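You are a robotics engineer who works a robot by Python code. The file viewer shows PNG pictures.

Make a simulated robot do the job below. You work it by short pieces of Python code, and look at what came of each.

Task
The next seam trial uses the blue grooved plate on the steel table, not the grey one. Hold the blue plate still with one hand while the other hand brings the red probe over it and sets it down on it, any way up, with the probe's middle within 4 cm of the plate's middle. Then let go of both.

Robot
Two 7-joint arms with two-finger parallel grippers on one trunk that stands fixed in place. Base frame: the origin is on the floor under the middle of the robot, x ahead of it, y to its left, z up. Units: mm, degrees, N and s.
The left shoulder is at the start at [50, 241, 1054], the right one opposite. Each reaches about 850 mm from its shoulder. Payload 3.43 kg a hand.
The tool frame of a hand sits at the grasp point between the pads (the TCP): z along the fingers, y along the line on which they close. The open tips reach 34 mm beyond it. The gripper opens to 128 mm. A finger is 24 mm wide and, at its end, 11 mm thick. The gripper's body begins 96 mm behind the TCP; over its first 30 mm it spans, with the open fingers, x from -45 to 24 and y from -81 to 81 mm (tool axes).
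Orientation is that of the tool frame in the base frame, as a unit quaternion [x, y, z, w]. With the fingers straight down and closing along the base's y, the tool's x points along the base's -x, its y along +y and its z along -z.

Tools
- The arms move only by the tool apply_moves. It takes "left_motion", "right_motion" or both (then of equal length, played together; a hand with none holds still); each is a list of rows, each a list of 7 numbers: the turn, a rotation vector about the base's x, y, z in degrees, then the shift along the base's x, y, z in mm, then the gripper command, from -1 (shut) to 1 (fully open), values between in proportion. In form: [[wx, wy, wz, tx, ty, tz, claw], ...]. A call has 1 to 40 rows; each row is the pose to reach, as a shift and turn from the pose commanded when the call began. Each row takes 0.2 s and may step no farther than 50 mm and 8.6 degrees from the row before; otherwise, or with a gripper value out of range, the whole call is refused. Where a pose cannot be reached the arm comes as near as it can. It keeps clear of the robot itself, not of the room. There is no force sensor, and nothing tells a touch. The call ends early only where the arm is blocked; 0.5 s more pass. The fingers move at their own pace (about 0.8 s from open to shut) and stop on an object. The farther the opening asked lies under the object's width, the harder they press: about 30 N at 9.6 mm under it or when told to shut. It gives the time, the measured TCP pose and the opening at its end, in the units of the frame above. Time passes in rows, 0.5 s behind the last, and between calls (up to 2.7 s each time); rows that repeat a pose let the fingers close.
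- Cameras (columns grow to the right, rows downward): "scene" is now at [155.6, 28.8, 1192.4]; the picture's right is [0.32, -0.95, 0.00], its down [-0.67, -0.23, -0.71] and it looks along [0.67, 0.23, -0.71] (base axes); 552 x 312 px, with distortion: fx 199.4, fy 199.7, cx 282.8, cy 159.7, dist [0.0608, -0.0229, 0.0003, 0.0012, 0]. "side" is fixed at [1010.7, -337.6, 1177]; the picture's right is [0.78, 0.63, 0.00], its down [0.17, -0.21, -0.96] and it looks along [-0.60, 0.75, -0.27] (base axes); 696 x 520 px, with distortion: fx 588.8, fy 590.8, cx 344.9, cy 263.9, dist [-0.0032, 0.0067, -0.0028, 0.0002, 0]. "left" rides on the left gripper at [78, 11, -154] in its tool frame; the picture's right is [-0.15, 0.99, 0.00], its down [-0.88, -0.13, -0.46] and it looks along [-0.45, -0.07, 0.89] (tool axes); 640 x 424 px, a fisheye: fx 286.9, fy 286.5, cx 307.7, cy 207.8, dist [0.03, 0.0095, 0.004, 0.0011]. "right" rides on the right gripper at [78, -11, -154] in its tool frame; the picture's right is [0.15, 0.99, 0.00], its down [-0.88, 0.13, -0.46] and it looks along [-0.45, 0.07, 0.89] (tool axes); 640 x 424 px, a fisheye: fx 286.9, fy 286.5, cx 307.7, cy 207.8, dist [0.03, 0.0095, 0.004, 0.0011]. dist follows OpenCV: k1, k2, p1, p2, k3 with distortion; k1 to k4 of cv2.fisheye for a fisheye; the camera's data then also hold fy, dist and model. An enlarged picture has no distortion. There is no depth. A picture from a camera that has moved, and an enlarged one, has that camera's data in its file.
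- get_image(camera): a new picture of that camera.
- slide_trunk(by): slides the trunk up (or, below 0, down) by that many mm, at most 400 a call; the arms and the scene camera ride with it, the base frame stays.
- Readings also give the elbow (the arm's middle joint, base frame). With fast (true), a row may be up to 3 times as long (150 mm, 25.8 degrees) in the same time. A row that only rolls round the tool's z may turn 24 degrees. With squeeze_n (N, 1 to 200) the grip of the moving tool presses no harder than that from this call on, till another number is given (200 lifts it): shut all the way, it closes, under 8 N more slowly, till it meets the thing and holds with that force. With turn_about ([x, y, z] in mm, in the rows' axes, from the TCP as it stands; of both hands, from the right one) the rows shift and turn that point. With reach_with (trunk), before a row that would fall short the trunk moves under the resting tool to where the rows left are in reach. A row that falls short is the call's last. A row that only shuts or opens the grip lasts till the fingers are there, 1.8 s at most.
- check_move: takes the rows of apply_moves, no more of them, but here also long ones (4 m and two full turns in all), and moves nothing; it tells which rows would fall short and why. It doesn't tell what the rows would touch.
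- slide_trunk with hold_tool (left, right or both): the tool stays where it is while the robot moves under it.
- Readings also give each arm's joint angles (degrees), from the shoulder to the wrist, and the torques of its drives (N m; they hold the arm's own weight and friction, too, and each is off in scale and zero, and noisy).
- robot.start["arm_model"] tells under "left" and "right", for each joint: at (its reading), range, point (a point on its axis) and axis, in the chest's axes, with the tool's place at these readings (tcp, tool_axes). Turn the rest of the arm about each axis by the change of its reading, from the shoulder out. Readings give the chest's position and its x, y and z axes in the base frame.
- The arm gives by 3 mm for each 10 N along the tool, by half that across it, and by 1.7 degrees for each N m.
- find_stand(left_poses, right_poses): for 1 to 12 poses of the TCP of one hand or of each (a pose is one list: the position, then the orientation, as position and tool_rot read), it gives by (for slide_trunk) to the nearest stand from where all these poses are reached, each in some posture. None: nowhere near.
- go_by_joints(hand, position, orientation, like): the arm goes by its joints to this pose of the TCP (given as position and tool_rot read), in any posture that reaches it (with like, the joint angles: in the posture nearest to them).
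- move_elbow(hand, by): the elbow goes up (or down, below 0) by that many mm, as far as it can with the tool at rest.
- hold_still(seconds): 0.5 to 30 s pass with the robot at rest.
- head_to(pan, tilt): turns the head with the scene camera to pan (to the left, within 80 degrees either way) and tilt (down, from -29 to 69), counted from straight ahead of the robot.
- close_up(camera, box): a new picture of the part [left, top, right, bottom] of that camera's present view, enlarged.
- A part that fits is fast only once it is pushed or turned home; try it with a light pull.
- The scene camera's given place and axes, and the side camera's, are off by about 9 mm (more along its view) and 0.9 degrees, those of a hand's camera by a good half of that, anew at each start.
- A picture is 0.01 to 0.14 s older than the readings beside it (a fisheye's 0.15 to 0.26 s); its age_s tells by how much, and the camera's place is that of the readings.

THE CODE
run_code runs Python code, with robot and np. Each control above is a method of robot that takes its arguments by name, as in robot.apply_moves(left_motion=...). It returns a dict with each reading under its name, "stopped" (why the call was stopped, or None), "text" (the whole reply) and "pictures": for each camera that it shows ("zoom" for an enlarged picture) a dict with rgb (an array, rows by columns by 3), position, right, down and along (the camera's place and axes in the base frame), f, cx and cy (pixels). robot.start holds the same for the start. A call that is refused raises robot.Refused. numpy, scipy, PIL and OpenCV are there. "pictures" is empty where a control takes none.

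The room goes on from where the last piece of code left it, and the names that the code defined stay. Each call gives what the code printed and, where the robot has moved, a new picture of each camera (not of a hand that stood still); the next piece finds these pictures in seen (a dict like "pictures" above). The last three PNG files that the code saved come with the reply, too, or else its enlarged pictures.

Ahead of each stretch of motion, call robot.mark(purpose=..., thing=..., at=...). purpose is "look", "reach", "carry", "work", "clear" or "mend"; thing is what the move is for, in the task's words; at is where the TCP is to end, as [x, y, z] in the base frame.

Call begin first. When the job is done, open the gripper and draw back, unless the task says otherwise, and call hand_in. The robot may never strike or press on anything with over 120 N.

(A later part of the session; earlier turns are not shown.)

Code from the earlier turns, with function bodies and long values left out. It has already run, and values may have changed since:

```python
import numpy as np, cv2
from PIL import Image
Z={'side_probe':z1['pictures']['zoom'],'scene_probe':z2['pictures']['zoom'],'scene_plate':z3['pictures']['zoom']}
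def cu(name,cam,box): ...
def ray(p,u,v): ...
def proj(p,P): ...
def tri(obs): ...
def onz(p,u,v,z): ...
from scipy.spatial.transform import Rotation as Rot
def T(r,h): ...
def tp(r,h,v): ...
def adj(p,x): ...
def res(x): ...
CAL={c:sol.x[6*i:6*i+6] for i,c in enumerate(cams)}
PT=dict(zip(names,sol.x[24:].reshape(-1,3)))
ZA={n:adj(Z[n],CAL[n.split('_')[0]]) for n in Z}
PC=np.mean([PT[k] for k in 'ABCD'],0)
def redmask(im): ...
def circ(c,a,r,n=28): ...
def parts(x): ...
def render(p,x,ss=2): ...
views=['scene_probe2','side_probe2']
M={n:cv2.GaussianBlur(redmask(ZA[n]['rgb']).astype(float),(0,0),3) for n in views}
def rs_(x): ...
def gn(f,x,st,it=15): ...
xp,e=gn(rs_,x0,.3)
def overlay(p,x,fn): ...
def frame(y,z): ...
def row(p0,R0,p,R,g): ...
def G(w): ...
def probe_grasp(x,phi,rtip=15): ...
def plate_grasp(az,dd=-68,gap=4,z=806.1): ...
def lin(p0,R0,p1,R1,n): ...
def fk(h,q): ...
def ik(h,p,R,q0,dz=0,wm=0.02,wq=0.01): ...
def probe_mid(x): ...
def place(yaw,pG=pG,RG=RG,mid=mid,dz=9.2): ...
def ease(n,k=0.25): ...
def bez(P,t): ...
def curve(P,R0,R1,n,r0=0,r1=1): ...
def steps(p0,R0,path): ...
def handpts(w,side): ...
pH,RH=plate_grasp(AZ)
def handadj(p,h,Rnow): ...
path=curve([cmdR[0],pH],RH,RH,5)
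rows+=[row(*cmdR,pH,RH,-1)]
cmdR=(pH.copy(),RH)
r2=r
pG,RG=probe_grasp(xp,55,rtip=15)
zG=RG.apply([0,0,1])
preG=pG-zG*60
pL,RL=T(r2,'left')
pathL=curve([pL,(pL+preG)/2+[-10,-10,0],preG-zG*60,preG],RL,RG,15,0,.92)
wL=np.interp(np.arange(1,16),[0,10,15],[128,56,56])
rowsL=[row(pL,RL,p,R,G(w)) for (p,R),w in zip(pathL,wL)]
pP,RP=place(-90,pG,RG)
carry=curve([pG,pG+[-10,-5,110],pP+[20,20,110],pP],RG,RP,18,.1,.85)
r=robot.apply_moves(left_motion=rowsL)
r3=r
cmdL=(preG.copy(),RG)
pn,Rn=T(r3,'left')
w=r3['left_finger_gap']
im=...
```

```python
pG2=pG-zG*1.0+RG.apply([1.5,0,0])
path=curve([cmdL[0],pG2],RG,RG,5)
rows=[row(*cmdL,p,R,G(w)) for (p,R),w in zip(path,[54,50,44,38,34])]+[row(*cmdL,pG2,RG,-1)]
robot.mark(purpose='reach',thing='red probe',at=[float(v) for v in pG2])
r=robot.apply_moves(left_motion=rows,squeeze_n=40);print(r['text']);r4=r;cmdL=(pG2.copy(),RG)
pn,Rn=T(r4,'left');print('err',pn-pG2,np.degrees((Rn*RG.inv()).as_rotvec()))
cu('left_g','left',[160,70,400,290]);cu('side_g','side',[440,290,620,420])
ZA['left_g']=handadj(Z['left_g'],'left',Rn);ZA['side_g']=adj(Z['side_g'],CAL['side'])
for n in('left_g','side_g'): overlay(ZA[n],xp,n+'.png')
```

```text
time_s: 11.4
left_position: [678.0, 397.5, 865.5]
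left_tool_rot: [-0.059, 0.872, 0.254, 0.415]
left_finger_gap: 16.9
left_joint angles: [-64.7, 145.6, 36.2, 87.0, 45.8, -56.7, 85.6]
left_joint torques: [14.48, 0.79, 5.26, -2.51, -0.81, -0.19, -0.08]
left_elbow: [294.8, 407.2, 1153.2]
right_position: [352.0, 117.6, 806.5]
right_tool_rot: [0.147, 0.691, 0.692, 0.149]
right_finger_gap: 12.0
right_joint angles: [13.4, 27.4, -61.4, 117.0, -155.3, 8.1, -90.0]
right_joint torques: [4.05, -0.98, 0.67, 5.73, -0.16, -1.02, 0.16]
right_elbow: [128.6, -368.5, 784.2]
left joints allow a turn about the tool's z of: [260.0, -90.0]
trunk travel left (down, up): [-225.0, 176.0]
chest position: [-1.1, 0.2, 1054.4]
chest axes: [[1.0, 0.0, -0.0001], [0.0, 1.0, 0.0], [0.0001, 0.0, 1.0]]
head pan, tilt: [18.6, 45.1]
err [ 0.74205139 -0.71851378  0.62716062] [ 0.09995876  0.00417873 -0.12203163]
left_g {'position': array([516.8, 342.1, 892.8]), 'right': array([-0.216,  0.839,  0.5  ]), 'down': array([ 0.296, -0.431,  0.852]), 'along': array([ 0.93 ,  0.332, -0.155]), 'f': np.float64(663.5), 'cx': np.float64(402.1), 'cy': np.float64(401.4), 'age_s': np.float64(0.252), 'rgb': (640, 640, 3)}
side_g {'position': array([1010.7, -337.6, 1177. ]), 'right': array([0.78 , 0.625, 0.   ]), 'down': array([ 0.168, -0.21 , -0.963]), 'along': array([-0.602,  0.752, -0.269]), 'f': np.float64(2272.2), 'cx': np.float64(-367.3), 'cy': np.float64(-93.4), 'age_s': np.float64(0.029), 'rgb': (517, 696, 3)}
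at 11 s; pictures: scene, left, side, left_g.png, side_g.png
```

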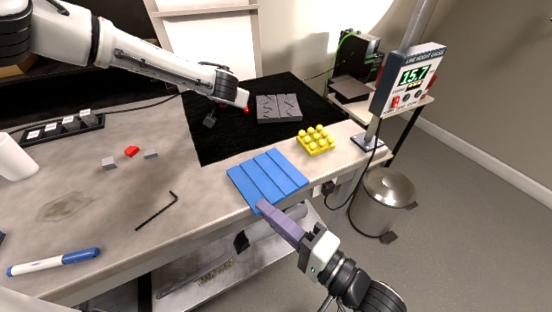

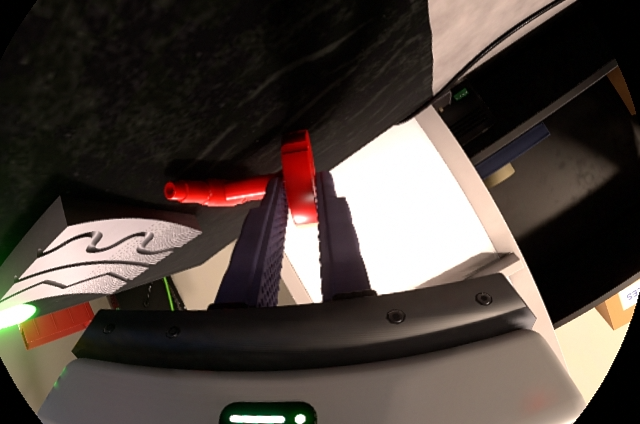

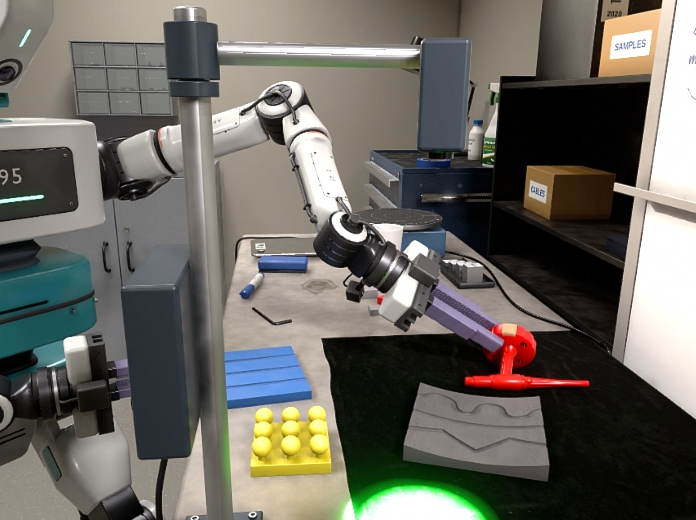

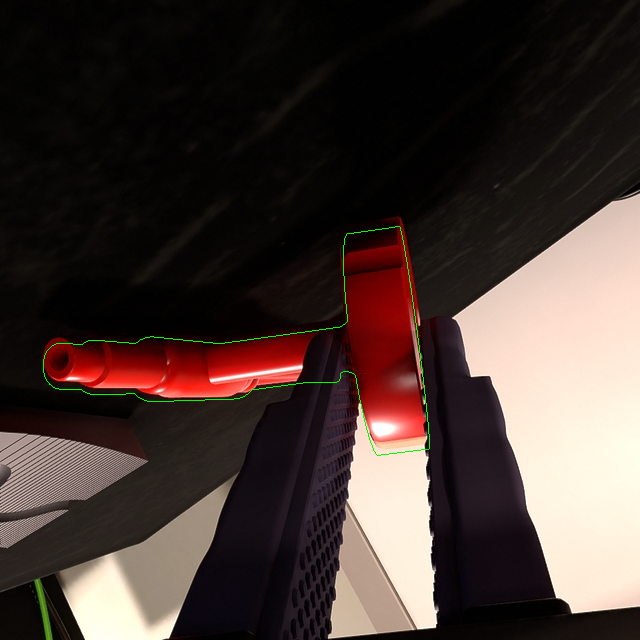

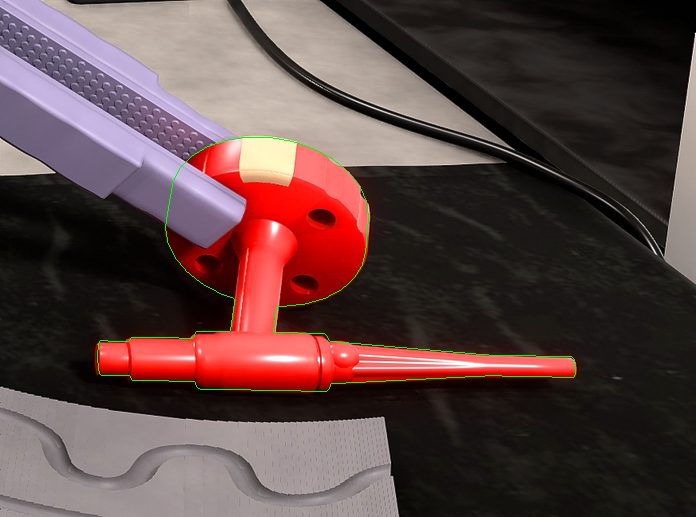

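```python
pP,RP=place(-90,pG2,RG,dz=10)
hov=pP+[0,0,18]
carry=curve([pG2,pG2+[-8,-4,100],hov+[25,25,75],hov],RG,RP,21,.1,.88)
print(pP,steps(pG2,RG,carry))
Ploc=RG.inv().apply(np.concatenate(parts(xp))-pG2)
ok=True
for p,R in carry:
    W=p+R.apply(Ploc);H=p+R.apply(handpts(17,1))
    dy=np.linalg.norm(W[:,:2]-PT['y5'][:2],axis=1).min()
    print(p.round(0),'probe z',round(W[:,2].min()),'hand z',round(H[:,2].min()),'yellow',round(dy),'rf',round(np.linalg.norm(W-[366,149,823],axis=1).min()))
rows=[row(*cmdL,p,R,-1) for p,R in carry]
c=robot.check_move(left_motion=rows+[row(*cmdL,pP,RP,-1)]);print(c['text'])
```

```text
[439.78759621 218.81408298 874.87283938] (np.float64(24.4), np.float64(6.8))
[677. 398. 869.] probe z 807 hand z 833 yellow 267 rf 374
[676. 397. 875.] probe z 814 hand z 840 yellow 266 rf 373
[673. 395. 885.] probe z 823 hand z 849 yellow 263 rf 369
[667. 391. 896.] probe z 834 hand z 861 yellow 256 rf 361
[657. 384. 909.] probe z 847 hand z 873 yellow 244 rf 342
[644. 375. 919.] probe z 858 hand z 884 yellow 230 rf 320
[629. 364. 928.] probe z 866 hand z 893 yellow 218 rf 296
[612. 351. 935.] probe z 873 hand z 899 yellow 207 rf 271
[594. 338. 940.] probe z 878 hand z 905 yellow 193 rf 244
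[575. 324. 944.] probe z 882 hand z 908 yellow 174 rf 218
[555. 309. 945.] probe z 883 hand z 909 yellow 152 rf 192
[536. 294. 945.] probe z 883 hand z 909 yellow 118 rf 166
[517. 280. 942.] probe z 880 hand z 906 yellow 88 rf 143
[499. 266. 938.] probe z 876 hand z 902 yellow 73 rf 122
[482. 254. 932.] probe z 871 hand z 897 yellow 80 rf 102
[467. 242. 925.] probe z 863 hand z 889 yellow 99 rf 82
[456. 233. 916.] probe z 854 hand z 880 yellow 123 rf 63
[448. 226. 908.] probe z 846 hand z 872 yellow 130 rf 50
[443. 222. 901.] probe z 839 hand z 865 yellow 135 rf 41
[441. 220. 896.] probe z 834 hand z 860 yellow 137 rf 36
[440. 219. 893.] probe z 831 hand z 857 yellow 138 rf 33
every row is in reach
at 11 s; pictures: scene, side
```

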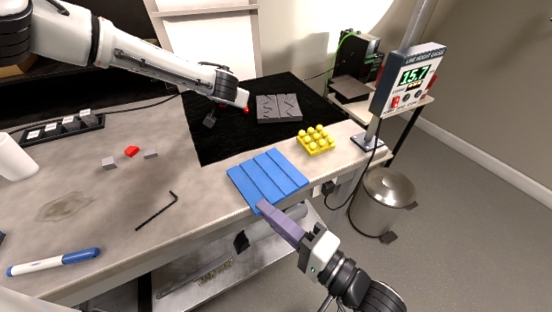

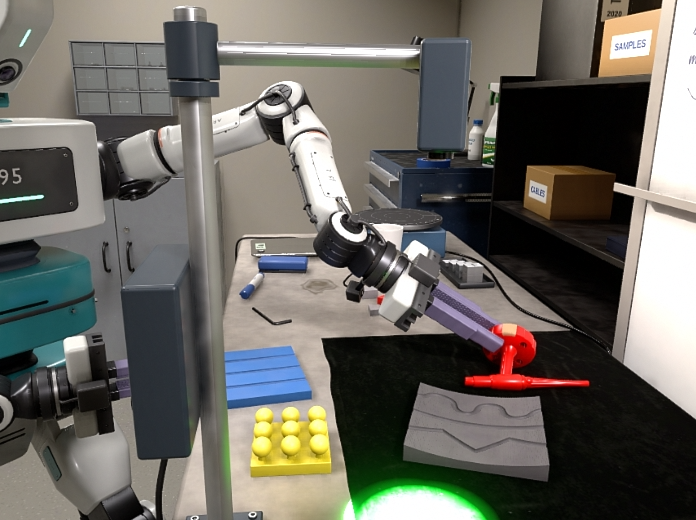

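```python
robot.mark(purpose='carry',thing='red probe',at=[float(v) for v in pP])
r=robot.apply_moves(left_motion=rows);print(r['text']);r5=r;cmdL=(hov.copy(),RP)
pn,Rn=T(r5,'left');print('err',pn-hov,np.degrees((Rn*RP.inv()).as_rotvec()))
p4,R4=T(r4,'left')
def moved(x,pa,Ra,pb,Rb):
    y=x.copy();y[:9]=((Rb*Ra.inv()).apply(x[:9].reshape(3,3)-pa)+pb).ravel();return y
xh=moved(xp,p4,R4,pn,Rn)
cu('left_h','left',[160,70,400,290]);cu('side_h','side',[190,290,350,420]);cu('scene_h','scene',[220,125,320,220])
ZA['left_h']=handadj(Z['left_h'],'left',Rn);ZA['side_h']=adj(Z['side_h'],CAL['side']);ZA['scene_h']=adj(Z['scene_h'],CAL['scene'])
for n in('left_h','side_h','scene_h'):
    overlay(ZA[n],xh,n+'.png');im=np.array(Image.open(n+'.png'))
    for P in [PT[k] for k in 'ABCD']+[PC]:
        u=proj(ZA[n],P)[0];cv2.circle(im,(int(round(u[0])),int(round(u[1]))),3,(255,255,0),1)
    Image.fromarray(im).save(n+'.png')
print({k:(v-PC).round(1) for k,v in probe_mid(xh).items()},[round(P[:,2].min(),1) for P in parts(xh)])
```

```text
time_s: 15.9
left_position: [439.2, 218.0, 893.7]
left_tool_rot: [0.576, 0.658, -0.115, 0.471]
left_finger_gap: 0.0
left_joint angles: [-19.6, 126.4, -7.6, 126.6, 43.3, 19.3, 21.8]
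left_joint torques: [6.94, 5.87, 5.09, -1.04, 0.16, 0.7, -0.01]
left_elbow: [131.0, 491.3, 1217.9]
right_position: [352.0, 117.4, 806.3]
right_tool_rot: [0.147, 0.691, 0.692, 0.148]
right_finger_gap: 12.0
right_joint angles: [13.4, 27.4, -61.3, 117.3, -155.2, 8.3, -89.9]
right_joint torques: [3.77, -1.3, 0.59, 5.77, -0.12, -0.91, 0.21]
right_elbow: [125.2, -370.2, 779.4]
left joints allow a turn about the tool's z of: [280.0, -170.0]
trunk travel left (down, up): [-225.0, 176.0]
chest position: [0.8, 0.5, 1055.4]
chest axes: [[1.0, 0.0, -0.0001], [0.0, 1.0, -0.0001], [0.0001, 0.0001, 1.0]]
head pan, tilt: [18.6, 45.1]
err [-0.58759621 -0.81408298  0.82716062] [ 0.10862578  0.0994351  -0.31704455]
left_h {'position': array([383.3, 378.5, 921.3]), 'right': array([0.84 , 0.214, 0.5  ]), 'down': array([-0.431, -0.298,  0.852]), 'along': array([ 0.331, -0.93 , -0.158]), 'f': np.float64(663.5), 'cx': np.float64(402.1), 'cy': np.float64(401.4), 'age_s': np.float64(0.232), 'rgb': (640, 640, 3)}
side_h {'position': array([1010.7, -337.6, 1177. ]), 'right': array([0.78 , 0.625, 0.   ]), 'down': array([ 0.168, -0.21 , -0.963]), 'along': array([-0.602,  0.752, -0.269]), 'f': np.float64(2341.7), 'cx': np.float64(646.4), 'cy': np.float64(-103.5), 'age_s': np.float64(0.042), 'rgb': (517, 696, 3)}
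scene_h {'position': array([ 155.6,   28.8, 1192.1]), 'right': array([ 0.319, -0.948,  0.   ]), 'down': array([-0.671, -0.226, -0.706]), 'along': array([ 0.67 ,  0.225, -0.708]), 'f': np.float64(663.9), 'cx': np.float64(318.2), 'cy': np.float64(115.1), 'age_s': np.float64(0.033), 'rgb': (315, 552, 3)}
{'com': array([ 0.7, 11.3, 46.9]), 'box_bar': array([ 3.8, -4.5, 43.8]), 'box_stem': array([ -5.9, -18.2,  36.7]), 'aabb': array([-17.3, -17.3,  55.3])} [np.float64(835.2), np.float64(833.7), np.float64(831.2), np.float64(833.7), np.float64(837.5), np.float64(834.4), np.float64(831.5), np.float64(854.5)]
at 16 s; pictures: scene, left, side, left_h.png, side_h.png, scene_h.png
```

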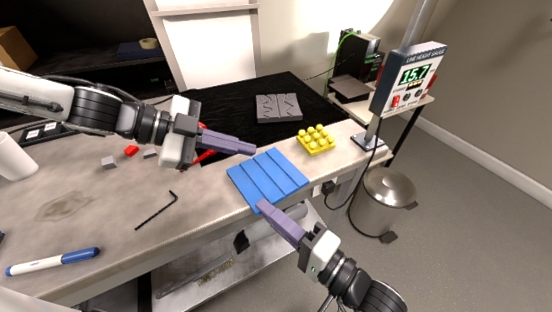

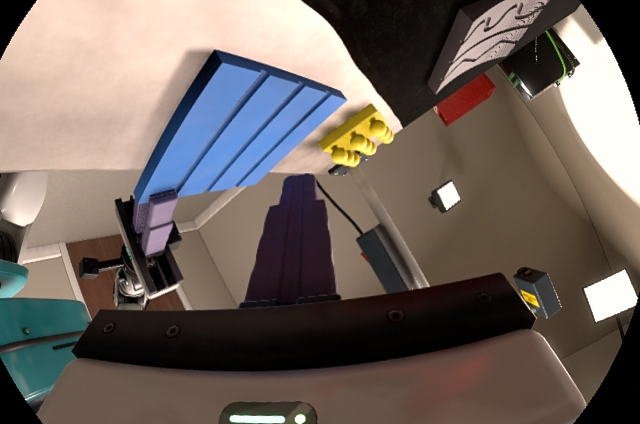

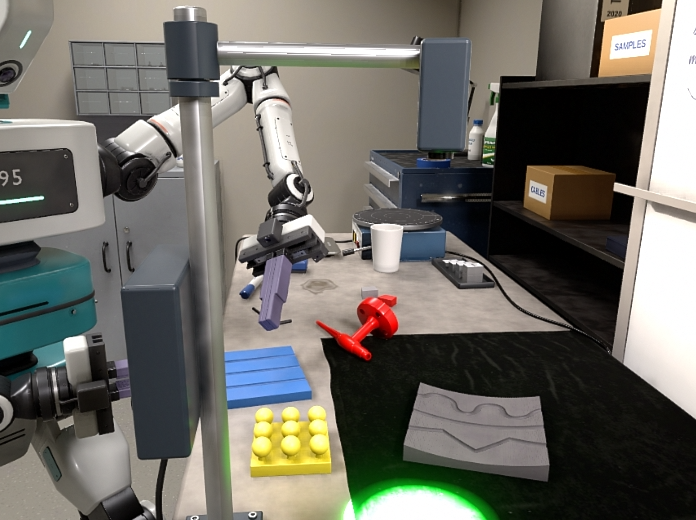

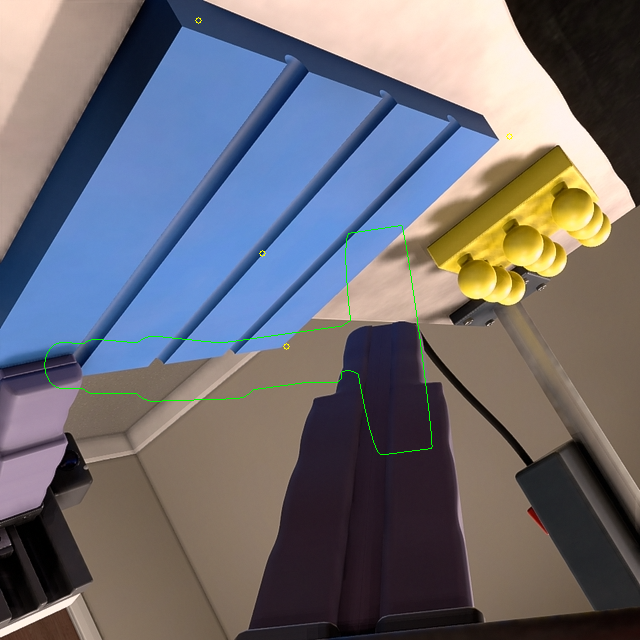

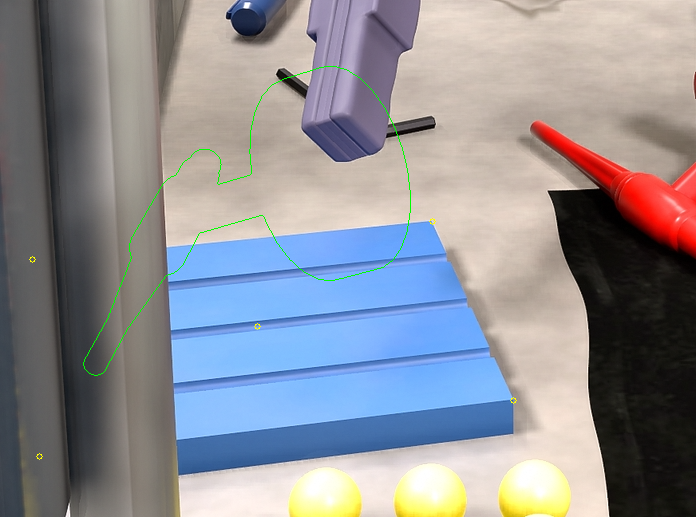

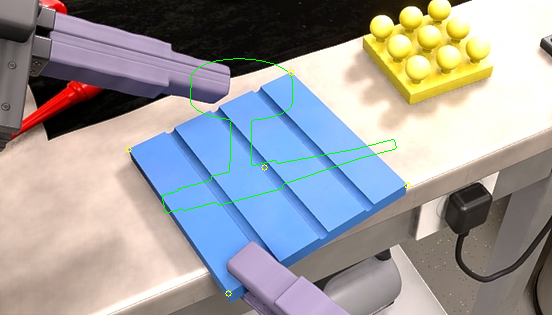

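```python
cu('side_d','side',[300,275,420,370]);cu('scene_d','scene',[90,95,260,185]);cu('side_d2','side',[320,270,580,490])
for n in('side_d','scene_d','side_d2'): ZA[n]=adj(Z[n],CAL[n.split('_')[0]])
for rr,nm in((r3,'pre'),(r4,'grip'),(r5,'now')): print(nm,rr['left_joint torques'])
```

```text
side_d {'position': array([1010.7, -337.6, 1177. ]), 'right': array([0.78 , 0.625, 0.   ]), 'down': array([ 0.168, -0.21 , -0.963]), 'along': array([-0.602,  0.752, -0.269]), 'f': np.float64(3211.5), 'cx': np.float64(265.4), 'cy': np.float64(-60.6), 'age_s': np.float64(0.042), 'rgb': (517, 696, 3)}
scene_d {'position': array([ 155.6,   28.8, 1192.1]), 'right': array([ 0.319, -0.948,  0.   ]), 'down': array([-0.671, -0.226, -0.706]), 'along': array([ 0.67 ,  0.225, -0.708]), 'f': np.float64(670.7), 'cx': np.float64(628.1), 'cy': np.float64(222.7), 'age_s': np.float64(0.033), 'rgb': (315, 552, 3)}
side_d2 {'position': array([1010.7, -337.6, 1177. ]), 'right': array([0.78 , 0.625, 0.   ]), 'down': array([ 0.168, -0.21 , -0.963]), 'along': array([-0.602,  0.752, -0.269]), 'f': np.float64(1382.8), 'cx': np.float64(100.5), 'cy': np.float64(-14.5), 'age_s': np.float64(0.042), 'rgb': (517, 696, 3)}
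pre [12.83, 1.65, 5.35, -2.39, -1.0, -0.3, 0.01]
grip [14.48, 0.79, 5.26, -2.51, -0.81, -0.19, -0.08]
now [6.94, 5.87, 5.09, -1.04, 0.16, 0.7, -0.01]
at 16 s; pictures: side_d.png, scene_d.png, side_d2.png
```

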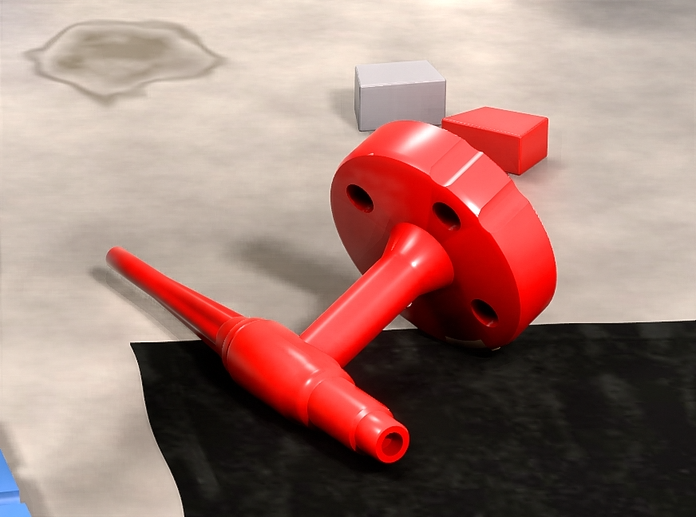

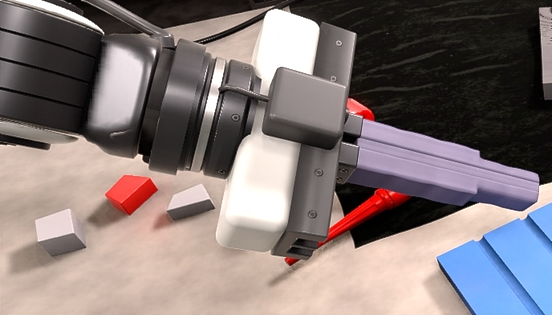

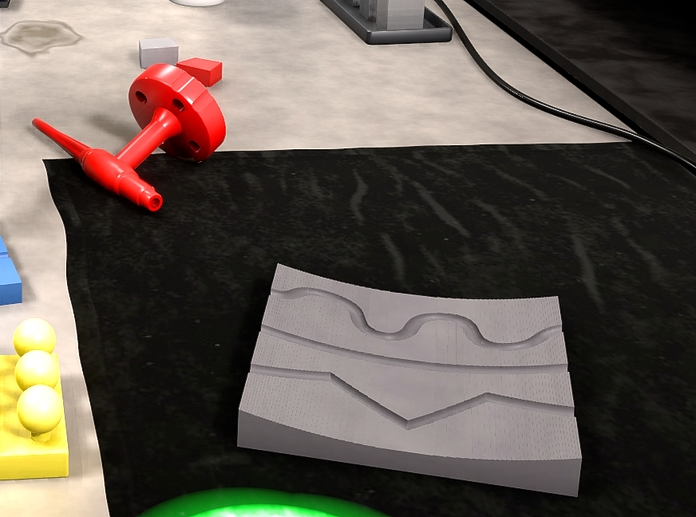

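```python
print('tip',tri([(ZA['side_d'],114,255),(ZA['scene_d'],289,261)]),'butt',onz(ZA['side_d'],393,443,812))
tipn=tri([(ZA['side_d'],114,255),(ZA['scene_d'],289,261)])[0];buttn=onz(ZA['side_d'],393,443,812)
print(np.linalg.norm(tipn-buttn))
# things' places, now against before
for nm,a,b in [('red block',('side_small',627,235),('side_d',521,136)),('grey block',('side_small',571,199),('side_d',445,81)),('grey wedge',('scene_small',303,64),('scene_d',210,198)),('grey plate',('side_grey',120,86),('side_d2',277,264)),('mat',('side_plate',567,56),('side_d',131,343))]:
    print(nm,onz(ZA[a[0]],a[1],a[2],812),onz(ZA[b[0]],b[1],b[2],812))
# rigid model
a0=(xp[3:6]-xp[:3]);L0=np.linalg.norm(a0);a0/=L0;J0=xp[:3]+a0*xp[9];s0=xp[6:9]-J0;s0/=np.linalg.norm(s0)
Rm=frame(s0,a0)  # z along the bar, y toward the disc
loc=Rm.inv().apply(xp[:9].reshape(3,3)-J0)
def posed(v,Rb,Jb):
    y=xp.copy();y[:9]=((Rot.from_rotvec(np.radians(v[3:]))*Rb).apply(loc)+Jb+v[:3]).ravel();return y
an=(tipn-buttn)/np.linalg.norm(tipn-buttn);hn=np.cross(an,[0,0,1]);hn*=np.sign(hn[1])
Rb=frame(hn*.91+np.array([0,0,.41]),an);Jb=buttn+an*xp[9]
m=redmask(ZA['side_d']['rgb']);W=np.ones_like(m,float);cv2.fillPoly(W,[np.array([[436,100],[560,100],[560,190],[515,185],[436,135]])],0)
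Ms=cv2.GaussianBlur(m.astype(float),(0,0),3)
def rs2(v):
    y=posed(v,Rb,Jb)
    return np.r_[((cv2.GaussianBlur(render(ZA['side_d'],y),(0,0),3)-Ms)*W)[::3,::3].ravel(),(proj(ZA['scene_d'],y[3:6])[0]-[288,262])*2]
v,e=gn(rs2,np.zeros(6),.3);xn=posed(v,Rb,Jb);print(v.round(1),e,xn.round(1),[round(P[:,2].min(),1) for P in parts(xn)])
for n in('side_d','scene_d'): overlay(ZA[n],xn,n+'.png')
print(probe_mid(xn))
```

```text
tip (array([392.9, 370.1, 811.1]), [0.2, 0.2]) butt [544.1 312.6 812. ]
161.7668074729795
red block [423.7 551.9 812. ] [426.7 545.9 812. ]
grey block [369.3 580.5 812. ] [370.8 578.7 812. ]
grey wedge [428.9 475.4 812. ] [429.1 474.  812. ]
grey plate [647.8 290.6 812. ] [647.4 289.8 812. ]
mat [445.  319.7 812. ] [444.5 319.1 812. ]
[ 1.7 -0.5  0.4  1.3 -2.4 -2. ] 390.94025261903766 [545.1 310.4 814.  394.3 374.  808.  502.4 391.8 840.5  51.3  35.8  16.5
   7.4] [np.float64(807.6), np.float64(805.3), np.float64(801.1), np.float64(803.6), np.float64(804.4), np.float64(805.5), np.float64(804.6), np.float64(827.2)]
{'com': array([497.83806037, 373.39151245, 831.22297948]), 'box_bar': array([481.89185665, 372.54939806, 827.23269058]), 'box_stem': array([471.37966559, 360.0191369 , 819.28748795]), 'aabb': array([470.19792602, 359.64404267, 838.7195894 ])}
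at 16 s; pictures: side_d.png, scene_d.png
```

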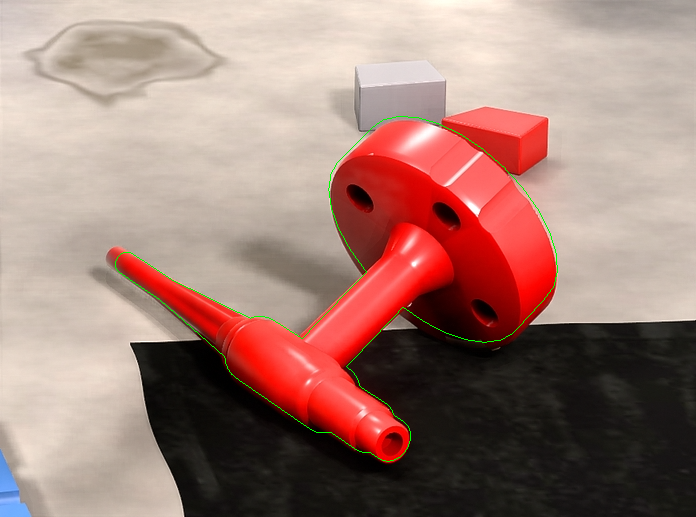

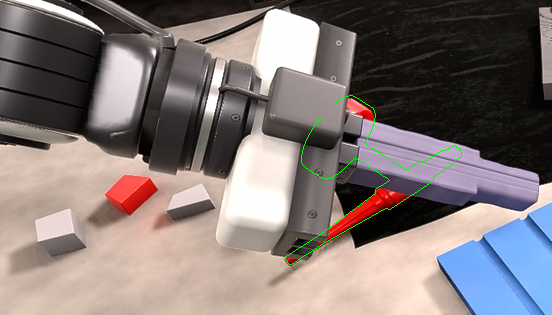

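```python
def redmask2(im):
    im=im.astype(int);r,g,b=im[...,0],im[...,1],im[...,2]
    m=((r>45)&(r>1.9*g)&(r>1.9*b))|((r>235)&(r-b>70))
    m=cv2.morphologyEx(m.astype(np.uint8),cv2.MORPH_CLOSE,np.ones((7,7),np.uint8))
    cs,_=cv2.findContours(m,cv2.RETR_EXTERNAL,cv2.CHAIN_APPROX_NONE);o=np.zeros_like(m)
    for c_ in cs:
        if cv2.contourArea(c_)>100: cv2.drawContours(o,[c_],-1,1,-1)
    return o
Ms=cv2.GaussianBlur(redmask2(ZA['side_d']['rgb']).astype(float),(0,0),3)
Mc=cv2.GaussianBlur(redmask2(ZA['scene_d']['rgb']).astype(float),(0,0),1.5)
Wc=np.zeros_like(Mc);cv2.fillPoly(Wc,[np.array([[326,236],[338,195],[352,185],[400,198],[410,235],[330,270]])],1);cv2.fillPoly(Wc,[np.array([[353,88],[385,88],[385,116],[362,113],[351,106]])],1);cv2.fillPoly(Wc,[np.array([[278,256],[300,260],[300,275],[278,275]])],1)
Mp={n:cv2.GaussianBlur(redmask2(ZA[n]['rgb']).astype(float),(0,0),3) for n in views}
def shape(sh):  # L, tj, stem length, stem angle, Rd, th, rs
    L,tj,ls,an_=sh[:4];return np.array([[0,0,-tj],[0,0,L-tj],[0,ls*np.sin(np.radians(an_)),ls*np.cos(np.radians(an_))]])
def posed2(v,Rb,Jb,sh): return np.r_[((Rot.from_rotvec(np.radians(v[3:]))*Rb).apply(shape(sh))+Jb+v[:3]).ravel(),sh[1],sh[4:7]]
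def rs3(u):
    y=posed2(u[:6],Rb,Jb,u[12:]);y0=posed2(u[6:12],Rm,J0,u[12:])
    return np.r_[((cv2.GaussianBlur(render(ZA['side_d'],y),(0,0),3)-Ms)*W)[::3,::3].ravel(),
      ((cv2.GaussianBlur(render(ZA['scene_d'],y),(0,0),1.5)-Mc)*Wc)[::1,::1][Wc>0],
      np.concatenate([(cv2.GaussianBlur(render(ZA[n],y0),(0,0),3)-M[n])[::4,::4].ravel() for n in views])*.7]
u,e=gn(rs3,np.r_[np.zeros(12),L0,51.3,67.9,74,35.8,16.5,7.4],.3,it=10)
SH=u[12:];xn=posed2(u[:6],Rb,Jb,SH);print(u.round(1),e,xn.round(1),[round(P[:,2].min(),1) for P in parts(xn)])
for n in('side_d','scene_d'): overlay(ZA[n],xn,n+'.png')
print(probe_mid(xn))
```

```text
[ 1.800e+00 -1.100e+00  6.000e-01 -1.000e-01 -5.000e-01 -8.000e-01
  1.000e-01 -2.000e-01  1.000e-01 -4.000e-01 -4.000e-01 -2.000e-01
  1.594e+02  5.090e+01  6.850e+01  7.410e+01  3.600e+01  1.440e+01
  7.700e+00] 324.662868164812 [545.2 310.9 813.1 397.1 369.7 810.7 502.2 392.6 839.2  50.9  36.   14.4
   7.7] [np.float64(806.9), np.float64(805.1), np.float64(801.9), np.float64(804.4), np.float64(807.1), np.float64(805.2), np.float64(803.4), np.float64(826.1)]
{'com': array([497.59277599, 373.68374123, 830.50873576]), 'box_bar': array([483.14722155, 371.19236946, 826.86355768]), 'box_stem': array([472.71662807, 358.70411846, 819.79715188]), 'aabb': array([471.58061013, 359.39722537, 838.44964881])}
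at 16 s; pictures: side_d.png, scene_d.png
```

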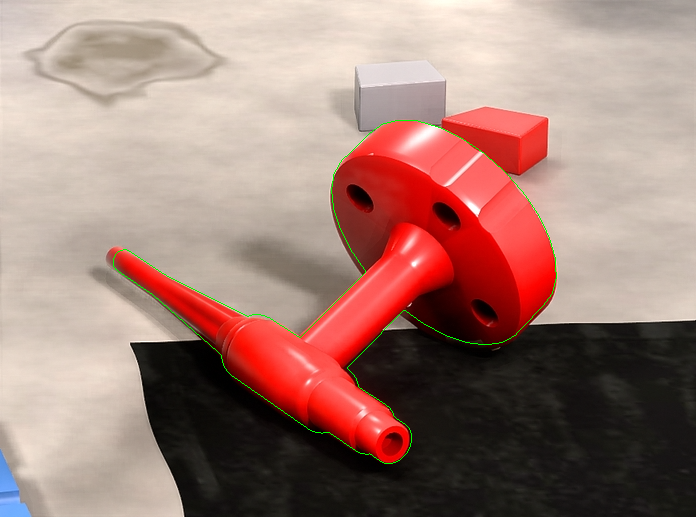

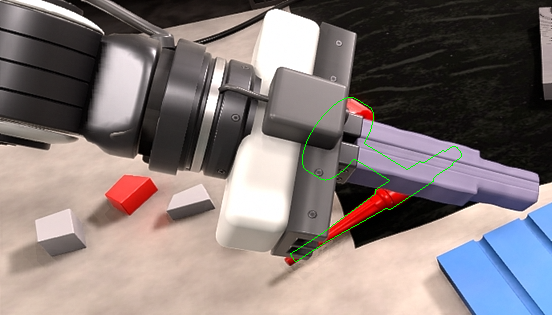

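```python
def stem_grasp(x,sc=41,ext=17):
    a=(x[3:6]-x[:3]);a/=np.linalg.norm(a);J=x[:3]+a*x[9];Dc=x[6:9];sx=(Dc-J)/np.linalg.norm(Dc-J)
    e=np.cross(sx,[0,0,1]);e/=np.linalg.norm(e);z=-np.cross(e,sx)
    return J+sx*sc-(34-ext)*z,frame(e,z)
pS,RS=stem_grasp(xn);zS=RS.apply([0,0,1]);preS=pS-zS*65
mids=probe_mid(xn);midn=(mids['com']+(mids['box_bar']+mids['box_stem'])/2)/2
pathS=curve([cmdL[0],cmdL[0]+[10,30,35],preS-zS*35,preS],cmdL[1],RS,14)
wS=np.interp(np.arange(1,15),[0,8,14],[0,46,46])
Pn=np.concatenate(parts(xn))
def dense_hand(w):
    P=[[x,sg*(w/2+t),z] for x in(-12,0,12) for sg in(-1,1) for t in(0,6,12) for z in np.arange(34,-96,-8)]
    P+=[[x,y,-96] for x in(-45,-10,24) for y in np.arange(-81,82,18)]
    P+=[[x,y+11,z] for x in(60,82,105) for y in(-25,0,25) for z in(-135,-160,-185)]
    return np.array(P,float)
from scipy.spatial import cKDTree
kd=cKDTree(Pn)
print(pS,preS,steps(*cmdL,pathS))
print([(round(kd.query(p+R.apply(dense_hand(w)))[0].min()),round((p+R.apply(dense_hand(w)))[:,2].min())) for (p,R),w in zip(pathS+[(pS,RS)],list(wS)+[46])])
rowsS=[row(*cmdL,p,R,G(w)) for (p,R),w in zip(pathS,wS)]
rf=np.array([pH+RH.apply([x,y,z]) for x in(-12,0,12) for y in(6,17,22) for z in np.arange(34,-96,-6)]);kr=cKDTree(rf)
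for yaw in (-75,-60,-45,-30,30,45,60,75):
    pP,RP=place(yaw,pS,RS,midn,dz=10)
    carry=curve([pS,pS+[0,0,70],pP+[0,0,65],pP],RS,RP,14,.1,.85)
    c=robot.check_move(left_motion=rowsS+[row(*cmdL,p,R,0) for p,R in [(pS,RS)]+carry+[(pP-RP.apply([0,0,100]),RP)]])
    y=moved(xn,pS,RS,pP,RP);q=np.array(r5['left_joint angles'])
    for a,b in pathS[::3]+[(pS,RS)]: q,e,pts=ik('left',a,b,q)
    qs=q
    for a,b in carry[1::3]+[(pP,RP)]: q,e,pts=ik('left',a,b,q)
    print(yaw,c['text'].split('\n')[0][:110],'| rf',round(kr.query(np.concatenate(parts(y)))[0].min()),'tip',y[3:6].round(0),q.round(0),round(e,1))
print(qs.round(0))
```

```text
[500.02279911 360.68712053 844.03596628] [498.29025819 335.26261093 903.83222547] (np.float64(14.9), np.float64(7.0))
[(73, 862), (81, 864), (96, 868), (104, 872), (95, 875), (87, 878), (80, 880), (71, 882), (59, 883), (46, 880), (34, 877), (26, 873), (21, 869), (20, 868), (9, 808)]
-75 every row is in reach | rf 26 tip [424. 250. 821.] [-57. 147.  58. 124. -98.  67. 100.] 0.1
-60 left hand would fall short: row 28, 29, 30 (row 28: joint 1, 2 at its end (1 is at the shoulder); short by 10. | rf 30 tip [402. 241. 821.] [-66. 147.  68. 120. -99.  80. 113.] 4.6
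-45 left hand would fall short: row 25, 26, 27, 28, 29, 30 (row 25: joint 1, 2 at its end (1 is at the shoulder);  | rf 28 tip [383. 227. 821.] [-66. 147.  68. 118. -96.  83. 124.] 20.4
-30 left hand would fall short: row 24, 25, 26, 27, 28, 29, 30 (row 24: joint 1, 2 at its end (1 is at the shoulde | rf 33 tip [368. 208. 821.] [-66. 147.  68. 115. -92.  85. 134.] 34.1
30 left hand would fall short: row 22, 23, 24, 25, 26, 27, 28, 29, 30 (row 22: joint 1, 2 at its end (1 is at the | rf 2 tip [368. 117. 821.] [-66. 147.  65.  98. -72.  89. 172.] 61.8
45 left hand would fall short: row 22, 23, 24, 25, 26, 27, 28, 29, 30 (row 22: joint 1, 2 at its end (1 is at the | rf 20 tip [382.  98. 821.] [-66. 147.  62.  90. -64.  89. 172.] 74.6
60 left hand would fall short: row 22, 23, 24, 25, 26, 27, 28, 29, 30 (row 22: joint 1, 2 at its end (1 is at the | rf 37 tip [401.  84. 821.] [-66. 147.  56.  82. -54.  88. 172.] 94.3
75 left hand would fall short: row 22, 23, 24, 25, 26, 27, 28, 29, 30 (row 22: joint 1, 2 at its end (1 is at the | rf 31 tip [423.  75. 821.] [-58. 147.  40.  83. -37.  79. 172.] 114.4
[-57. 141.  43.  94. -84.  80. 130.]
at 16 s; pictures: scene, side
```

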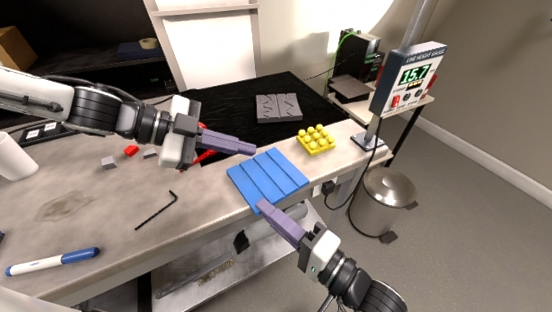

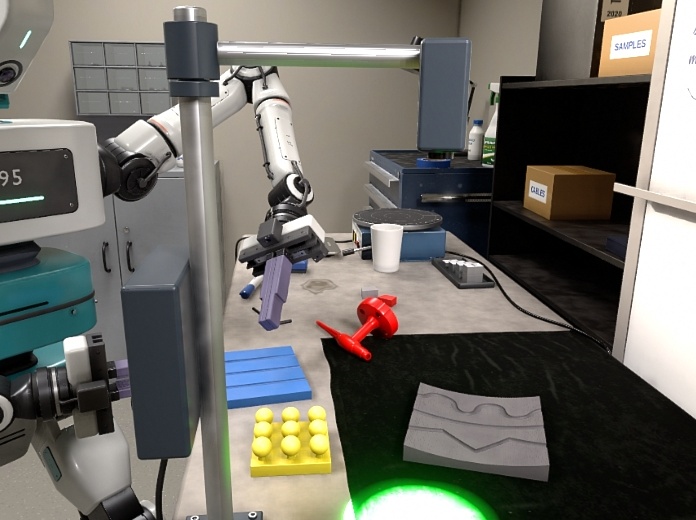

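```python
for yaw in (-85,-95):
    pP,RP=place(yaw,pS,RS,midn,dz=10)
    carry=curve([pS,pS+[0,0,70],pP+[0,0,65],pP],RS,RP,16,.1,.85)
    c=robot.check_move(left_motion=rowsS+[row(*cmdL,p,R,0) for p,R in [(pS,RS)]+carry+[(pP-RP.apply([0,0,100]),RP)]])
    y=moved(xn,pS,RS,pP,RP);print(yaw,c['text'].split('\n')[0][:110],round(kr.query(np.concatenate(parts(y)))[0].min()))
    assert 'every row' in c['text']
robot.mark(purpose='mend',thing='red probe',at=[float(v) for v in pS])
r=robot.apply_moves(left_motion=rowsS);print(r['text']);r6=r;cmdL=(preS.copy(),RS)
pn,Rn=T(r6,'left');print('err',pn-preS,np.degrees((Rn*RS.inv()).as_rotvec()))
cu('left_s','left',[190,90,430,300]);cu('side_s','side',[300,255,440,370]);cu('scene_s','scene',[155,95,245,175])
ZA['left_s']=handadj(Z['left_s'],'left',Rn);ZA['side_s']=adj(Z['side_s'],CAL['side']);ZA['scene_s']=adj(Z['scene_s'],CAL['scene'])
w=r6['left_finger_gap']
for n in('left_s','side_s','scene_s'):
    overlay(ZA[n],xn,n+'.png');im=np.array(Image.open(n+'.png'))
    for x in(11,-11):
        for y in(w/2,-w/2):
            u=proj(ZA[n],pn+Rn.apply([x,y,34]))[0];cv2.circle(im,(int(round(u[0])),int(round(u[1]))),3,(0,255,255),1)
    Image.fromarray(im).save(n+'.png')
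```

```text
-85 every row is in reach 18
-95 every row is in reach 12
time_s: 19.2
left_position: [499.7, 334.8, 904.3]
left_tool_rot: [0.718, 0.666, 0.145, -0.137]
left_finger_gap: 45.9
left_joint angles: [-47.7, 146.7, 39.3, 93.2, -73.5, 81.9, 127.9]
left_joint torques: [11.67, 1.58, 5.24, -2.53, -0.56, 0.46, 0.03]
left_elbow: [256.8, 401.0, 1223.7]
right_position: [352.0, 117.5, 806.3]
right_tool_rot: [0.147, 0.691, 0.692, 0.148]
right_finger_gap: 12.0
right_joint angles: [13.5, 27.4, -61.3, 117.2, -155.2, 8.3, -89.9]
right_joint torques: [3.33, -1.06, 0.85, 5.66, -0.11, -1.04, 0.18]
right_elbow: [125.2, -370.2, 779.4]
left joints allow a turn about the tool's z of: [300.0, -40.0]
trunk travel left (down, up): [-225.0, 176.0]
chest position: [0.8, 0.4, 1055.5]
chest axes: [[1.0, 0.0, 0.0], [0.0, 1.0, -0.0001], [0.0, 0.0001, 1.0]]
head pan, tilt: [18.6, 45.1]
err [ 1.40974181 -0.46261093  0.46777453] [-0.0416426   0.209533   -0.36300302]
left_s {'position': array([ 512.2,  346.6, 1077. ]), 'right': array([ 0.976, -0.208, -0.06 ]), 'down': array([-0.203, -0.976,  0.076]), 'along': array([-0.075, -0.062, -0.995]), 'f': np.float64(685.1), 'cx': np.float64(313.0), 'cy': np.float64(356.7), 'age_s': np.float64(0.258), 'rgb': (640, 640, 3)}
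side_s {'position': array([1010.7, -337.6, 1177. ]), 'right': array([0.78 , 0.625, 0.   ]), 'down': array([ 0.168, -0.21 , -0.963]), 'along': array([-0.602,  0.752, -0.269]), 'f': np.float64(2652.7), 'cx': np.float64(234.6), 'cy': np.float64(40.0), 'age_s': np.float64(0.035), 'rgb': (517, 696, 3)}
scene_s {'position': array([ 155.6,   28.8, 1192.3]), 'right': array([ 0.319, -0.948,  0.   ]), 'down': array([-0.671, -0.226, -0.706]), 'along': array([ 0.67 ,  0.225, -0.708]), 'f': np.float64(790.5), 'cx': np.float64(599.0), 'cy': np.float64(254.1), 'age_s': np.float64(0.026), 'rgb': (315, 552, 3)}
at 19 s; pictures: scene, left, side, left_s.png, side_s.png, scene_s.png
```

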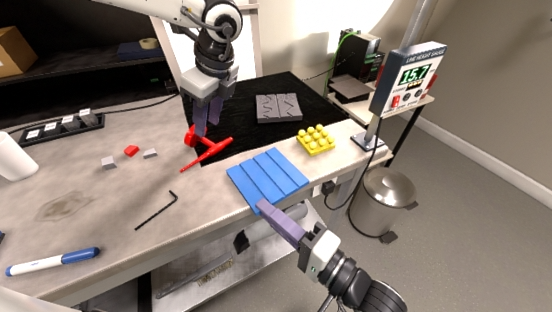

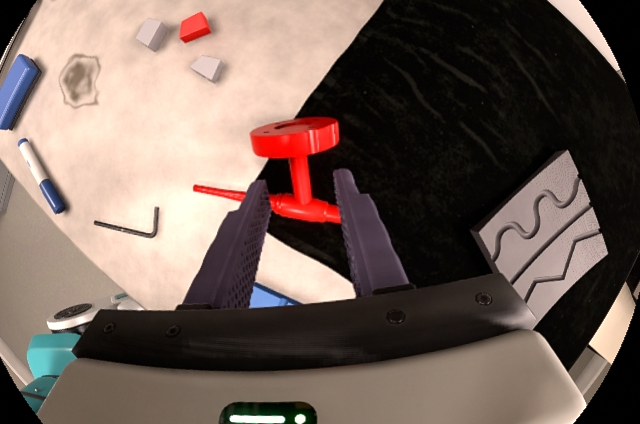

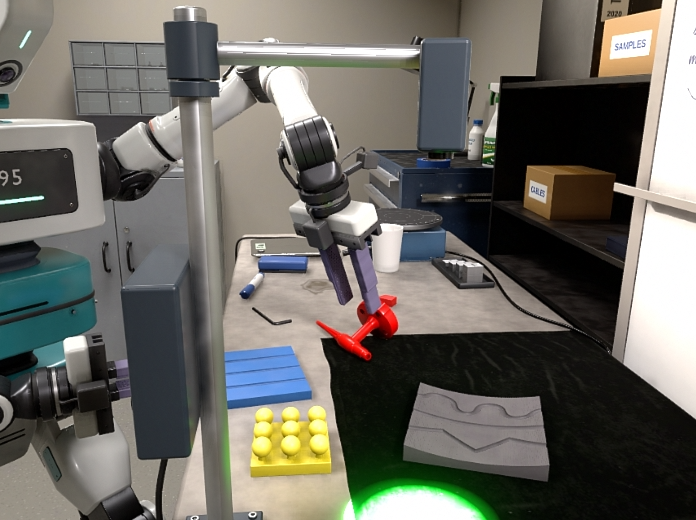

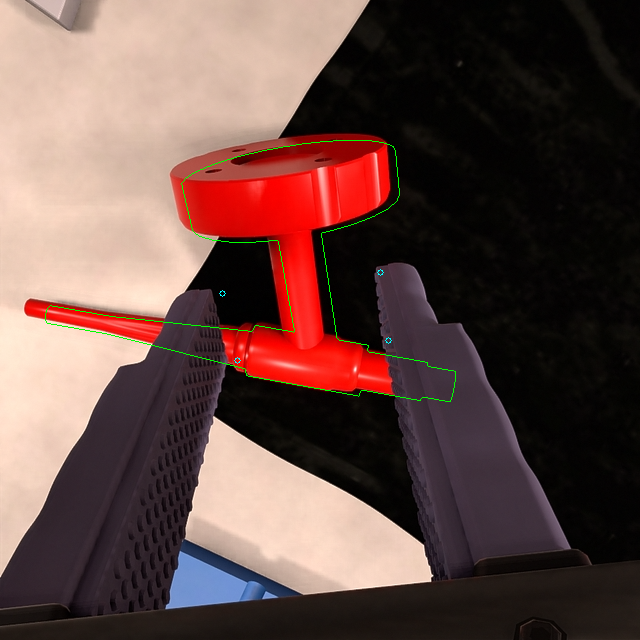

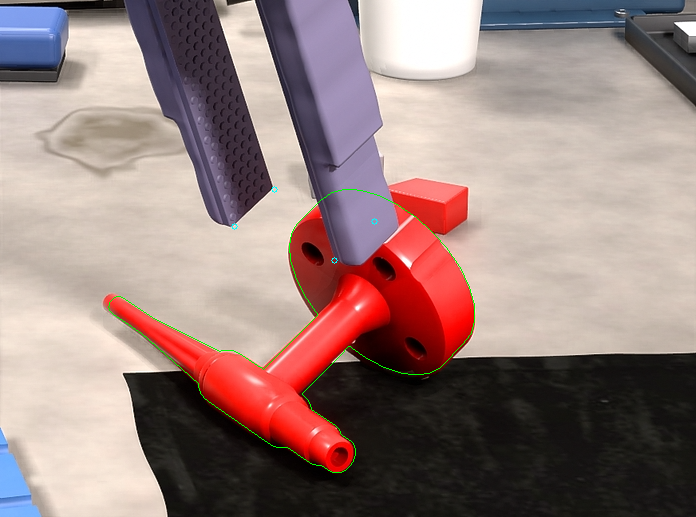

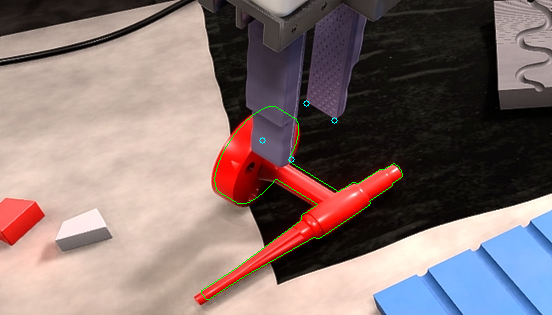

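```python
pS2=pS+np.array([-3,1.0,0])
path=curve([cmdL[0],pS2-zS*35,pS2],RS,RS,6)
rows=[row(*cmdL,p,R,G(w)) for (p,R),w in zip(path,[46,46,44,40,36,34])]+[row(*cmdL,pS2,RS,-1)]
robot.mark(purpose='mend',thing='red probe',at=[float(v) for v in pS2])
r=robot.apply_moves(left_motion=rows,squeeze_n=60);print(r['text']);r7=r;cmdL=(pS2.copy(),RS)
pn,Rn=T(r7,'left');print('err',pn-pS2,np.degrees((Rn*RS.inv()).as_rotvec()))
cu('left_s2','left',[170,70,430,290]);cu('side_s2','side',[300,275,420,370]);cu('scene_s2','scene',[165,110,245,180])
ZA['left_s2']=handadj(Z['left_s2'],'left',Rn);ZA['side_s2']=adj(Z['side_s2'],CAL['side']);ZA['scene_s2']=adj(Z['scene_s2'],CAL['scene'])
for n in('left_s2','side_s2','scene_s2'): overlay(ZA[n],xn,n+'.png')
```

```text
time_s: 21.4
left_position: [497.6, 360.7, 842.7]
left_tool_rot: [0.718, 0.667, 0.145, -0.138]
left_finger_gap: 16.9
left_joint angles: [-54.6, 142.4, 38.4, 94.8, -81.0, 77.0, 130.0]
left_joint torques: [12.62, 1.51, 5.31, -2.2, -0.45, 0.43, 0.01]
left_elbow: [266.0, 422.1, 1189.5]
right_position: [352.0, 117.5, 806.3]
right_tool_rot: [0.148, 0.691, 0.692, 0.149]
right_finger_gap: 12.0
right_joint angles: [13.4, 27.4, -61.3, 117.1, -155.2, 8.2, -89.9]
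right_joint torques: [3.83, -1.0, 0.43, 5.75, -0.15, -0.98, 0.17]
right_elbow: [126.5, -367.8, 781.9]
left joints allow a turn about the tool's z of: [300.0, -40.0]
trunk travel left (down, up): [-225.0, 176.0]
chest position: [0.1, -0.5, 1054.8]
chest axes: [[1.0, 0.0, -0.0001], [0.0, 1.0, 0.0], [0.0001, 0.0, 1.0]]
head pan, tilt: [18.6, 45.1]
err [ 0.57720089 -0.98712053 -1.33596628] [ 0.02366628  0.27034306 -0.26393657]
left_s2 {'position': array([ 511.5,  371.3, 1015.3]), 'right': array([ 0.976, -0.207, -0.062]), 'down': array([-0.202, -0.976,  0.077]), 'along': array([-0.077, -0.062, -0.995]), 'f': np.float64(611.9), 'cx': np.float64(341.6), 'cy': np.float64(393.9), 'age_s': np.float64(0.248), 'rgb': (640, 640, 3)}
side_s2 {'position': array([1010.7, -337.6, 1177. ]), 'right': array([0.78 , 0.625, 0.   ]), 'down': array([ 0.168, -0.21 , -0.963]), 'along': array([-0.602,  0.752, -0.269]), 'f': np.float64(3211.5), 'cx': np.float64(265.4), 'cy': np.float64(-60.6), 'age_s': np.float64(0.025), 'rgb': (517, 696, 3)}
scene_s2 {'position': array([ 155.6,   28.8, 1193.1]), 'right': array([ 0.319, -0.948,  0.   ]), 'down': array([-0.671, -0.226, -0.706]), 'along': array([ 0.67 ,  0.225, -0.708]), 'f': np.float64(900.6), 'cx': np.float64(622.7), 'cy': np.float64(223.0), 'age_s': np.float64(0.049), 'rgb': (315, 552, 3)}
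at 21 s; pictures: scene, left, side, left_s2.png, side_s2.png, scene_s2.png
```

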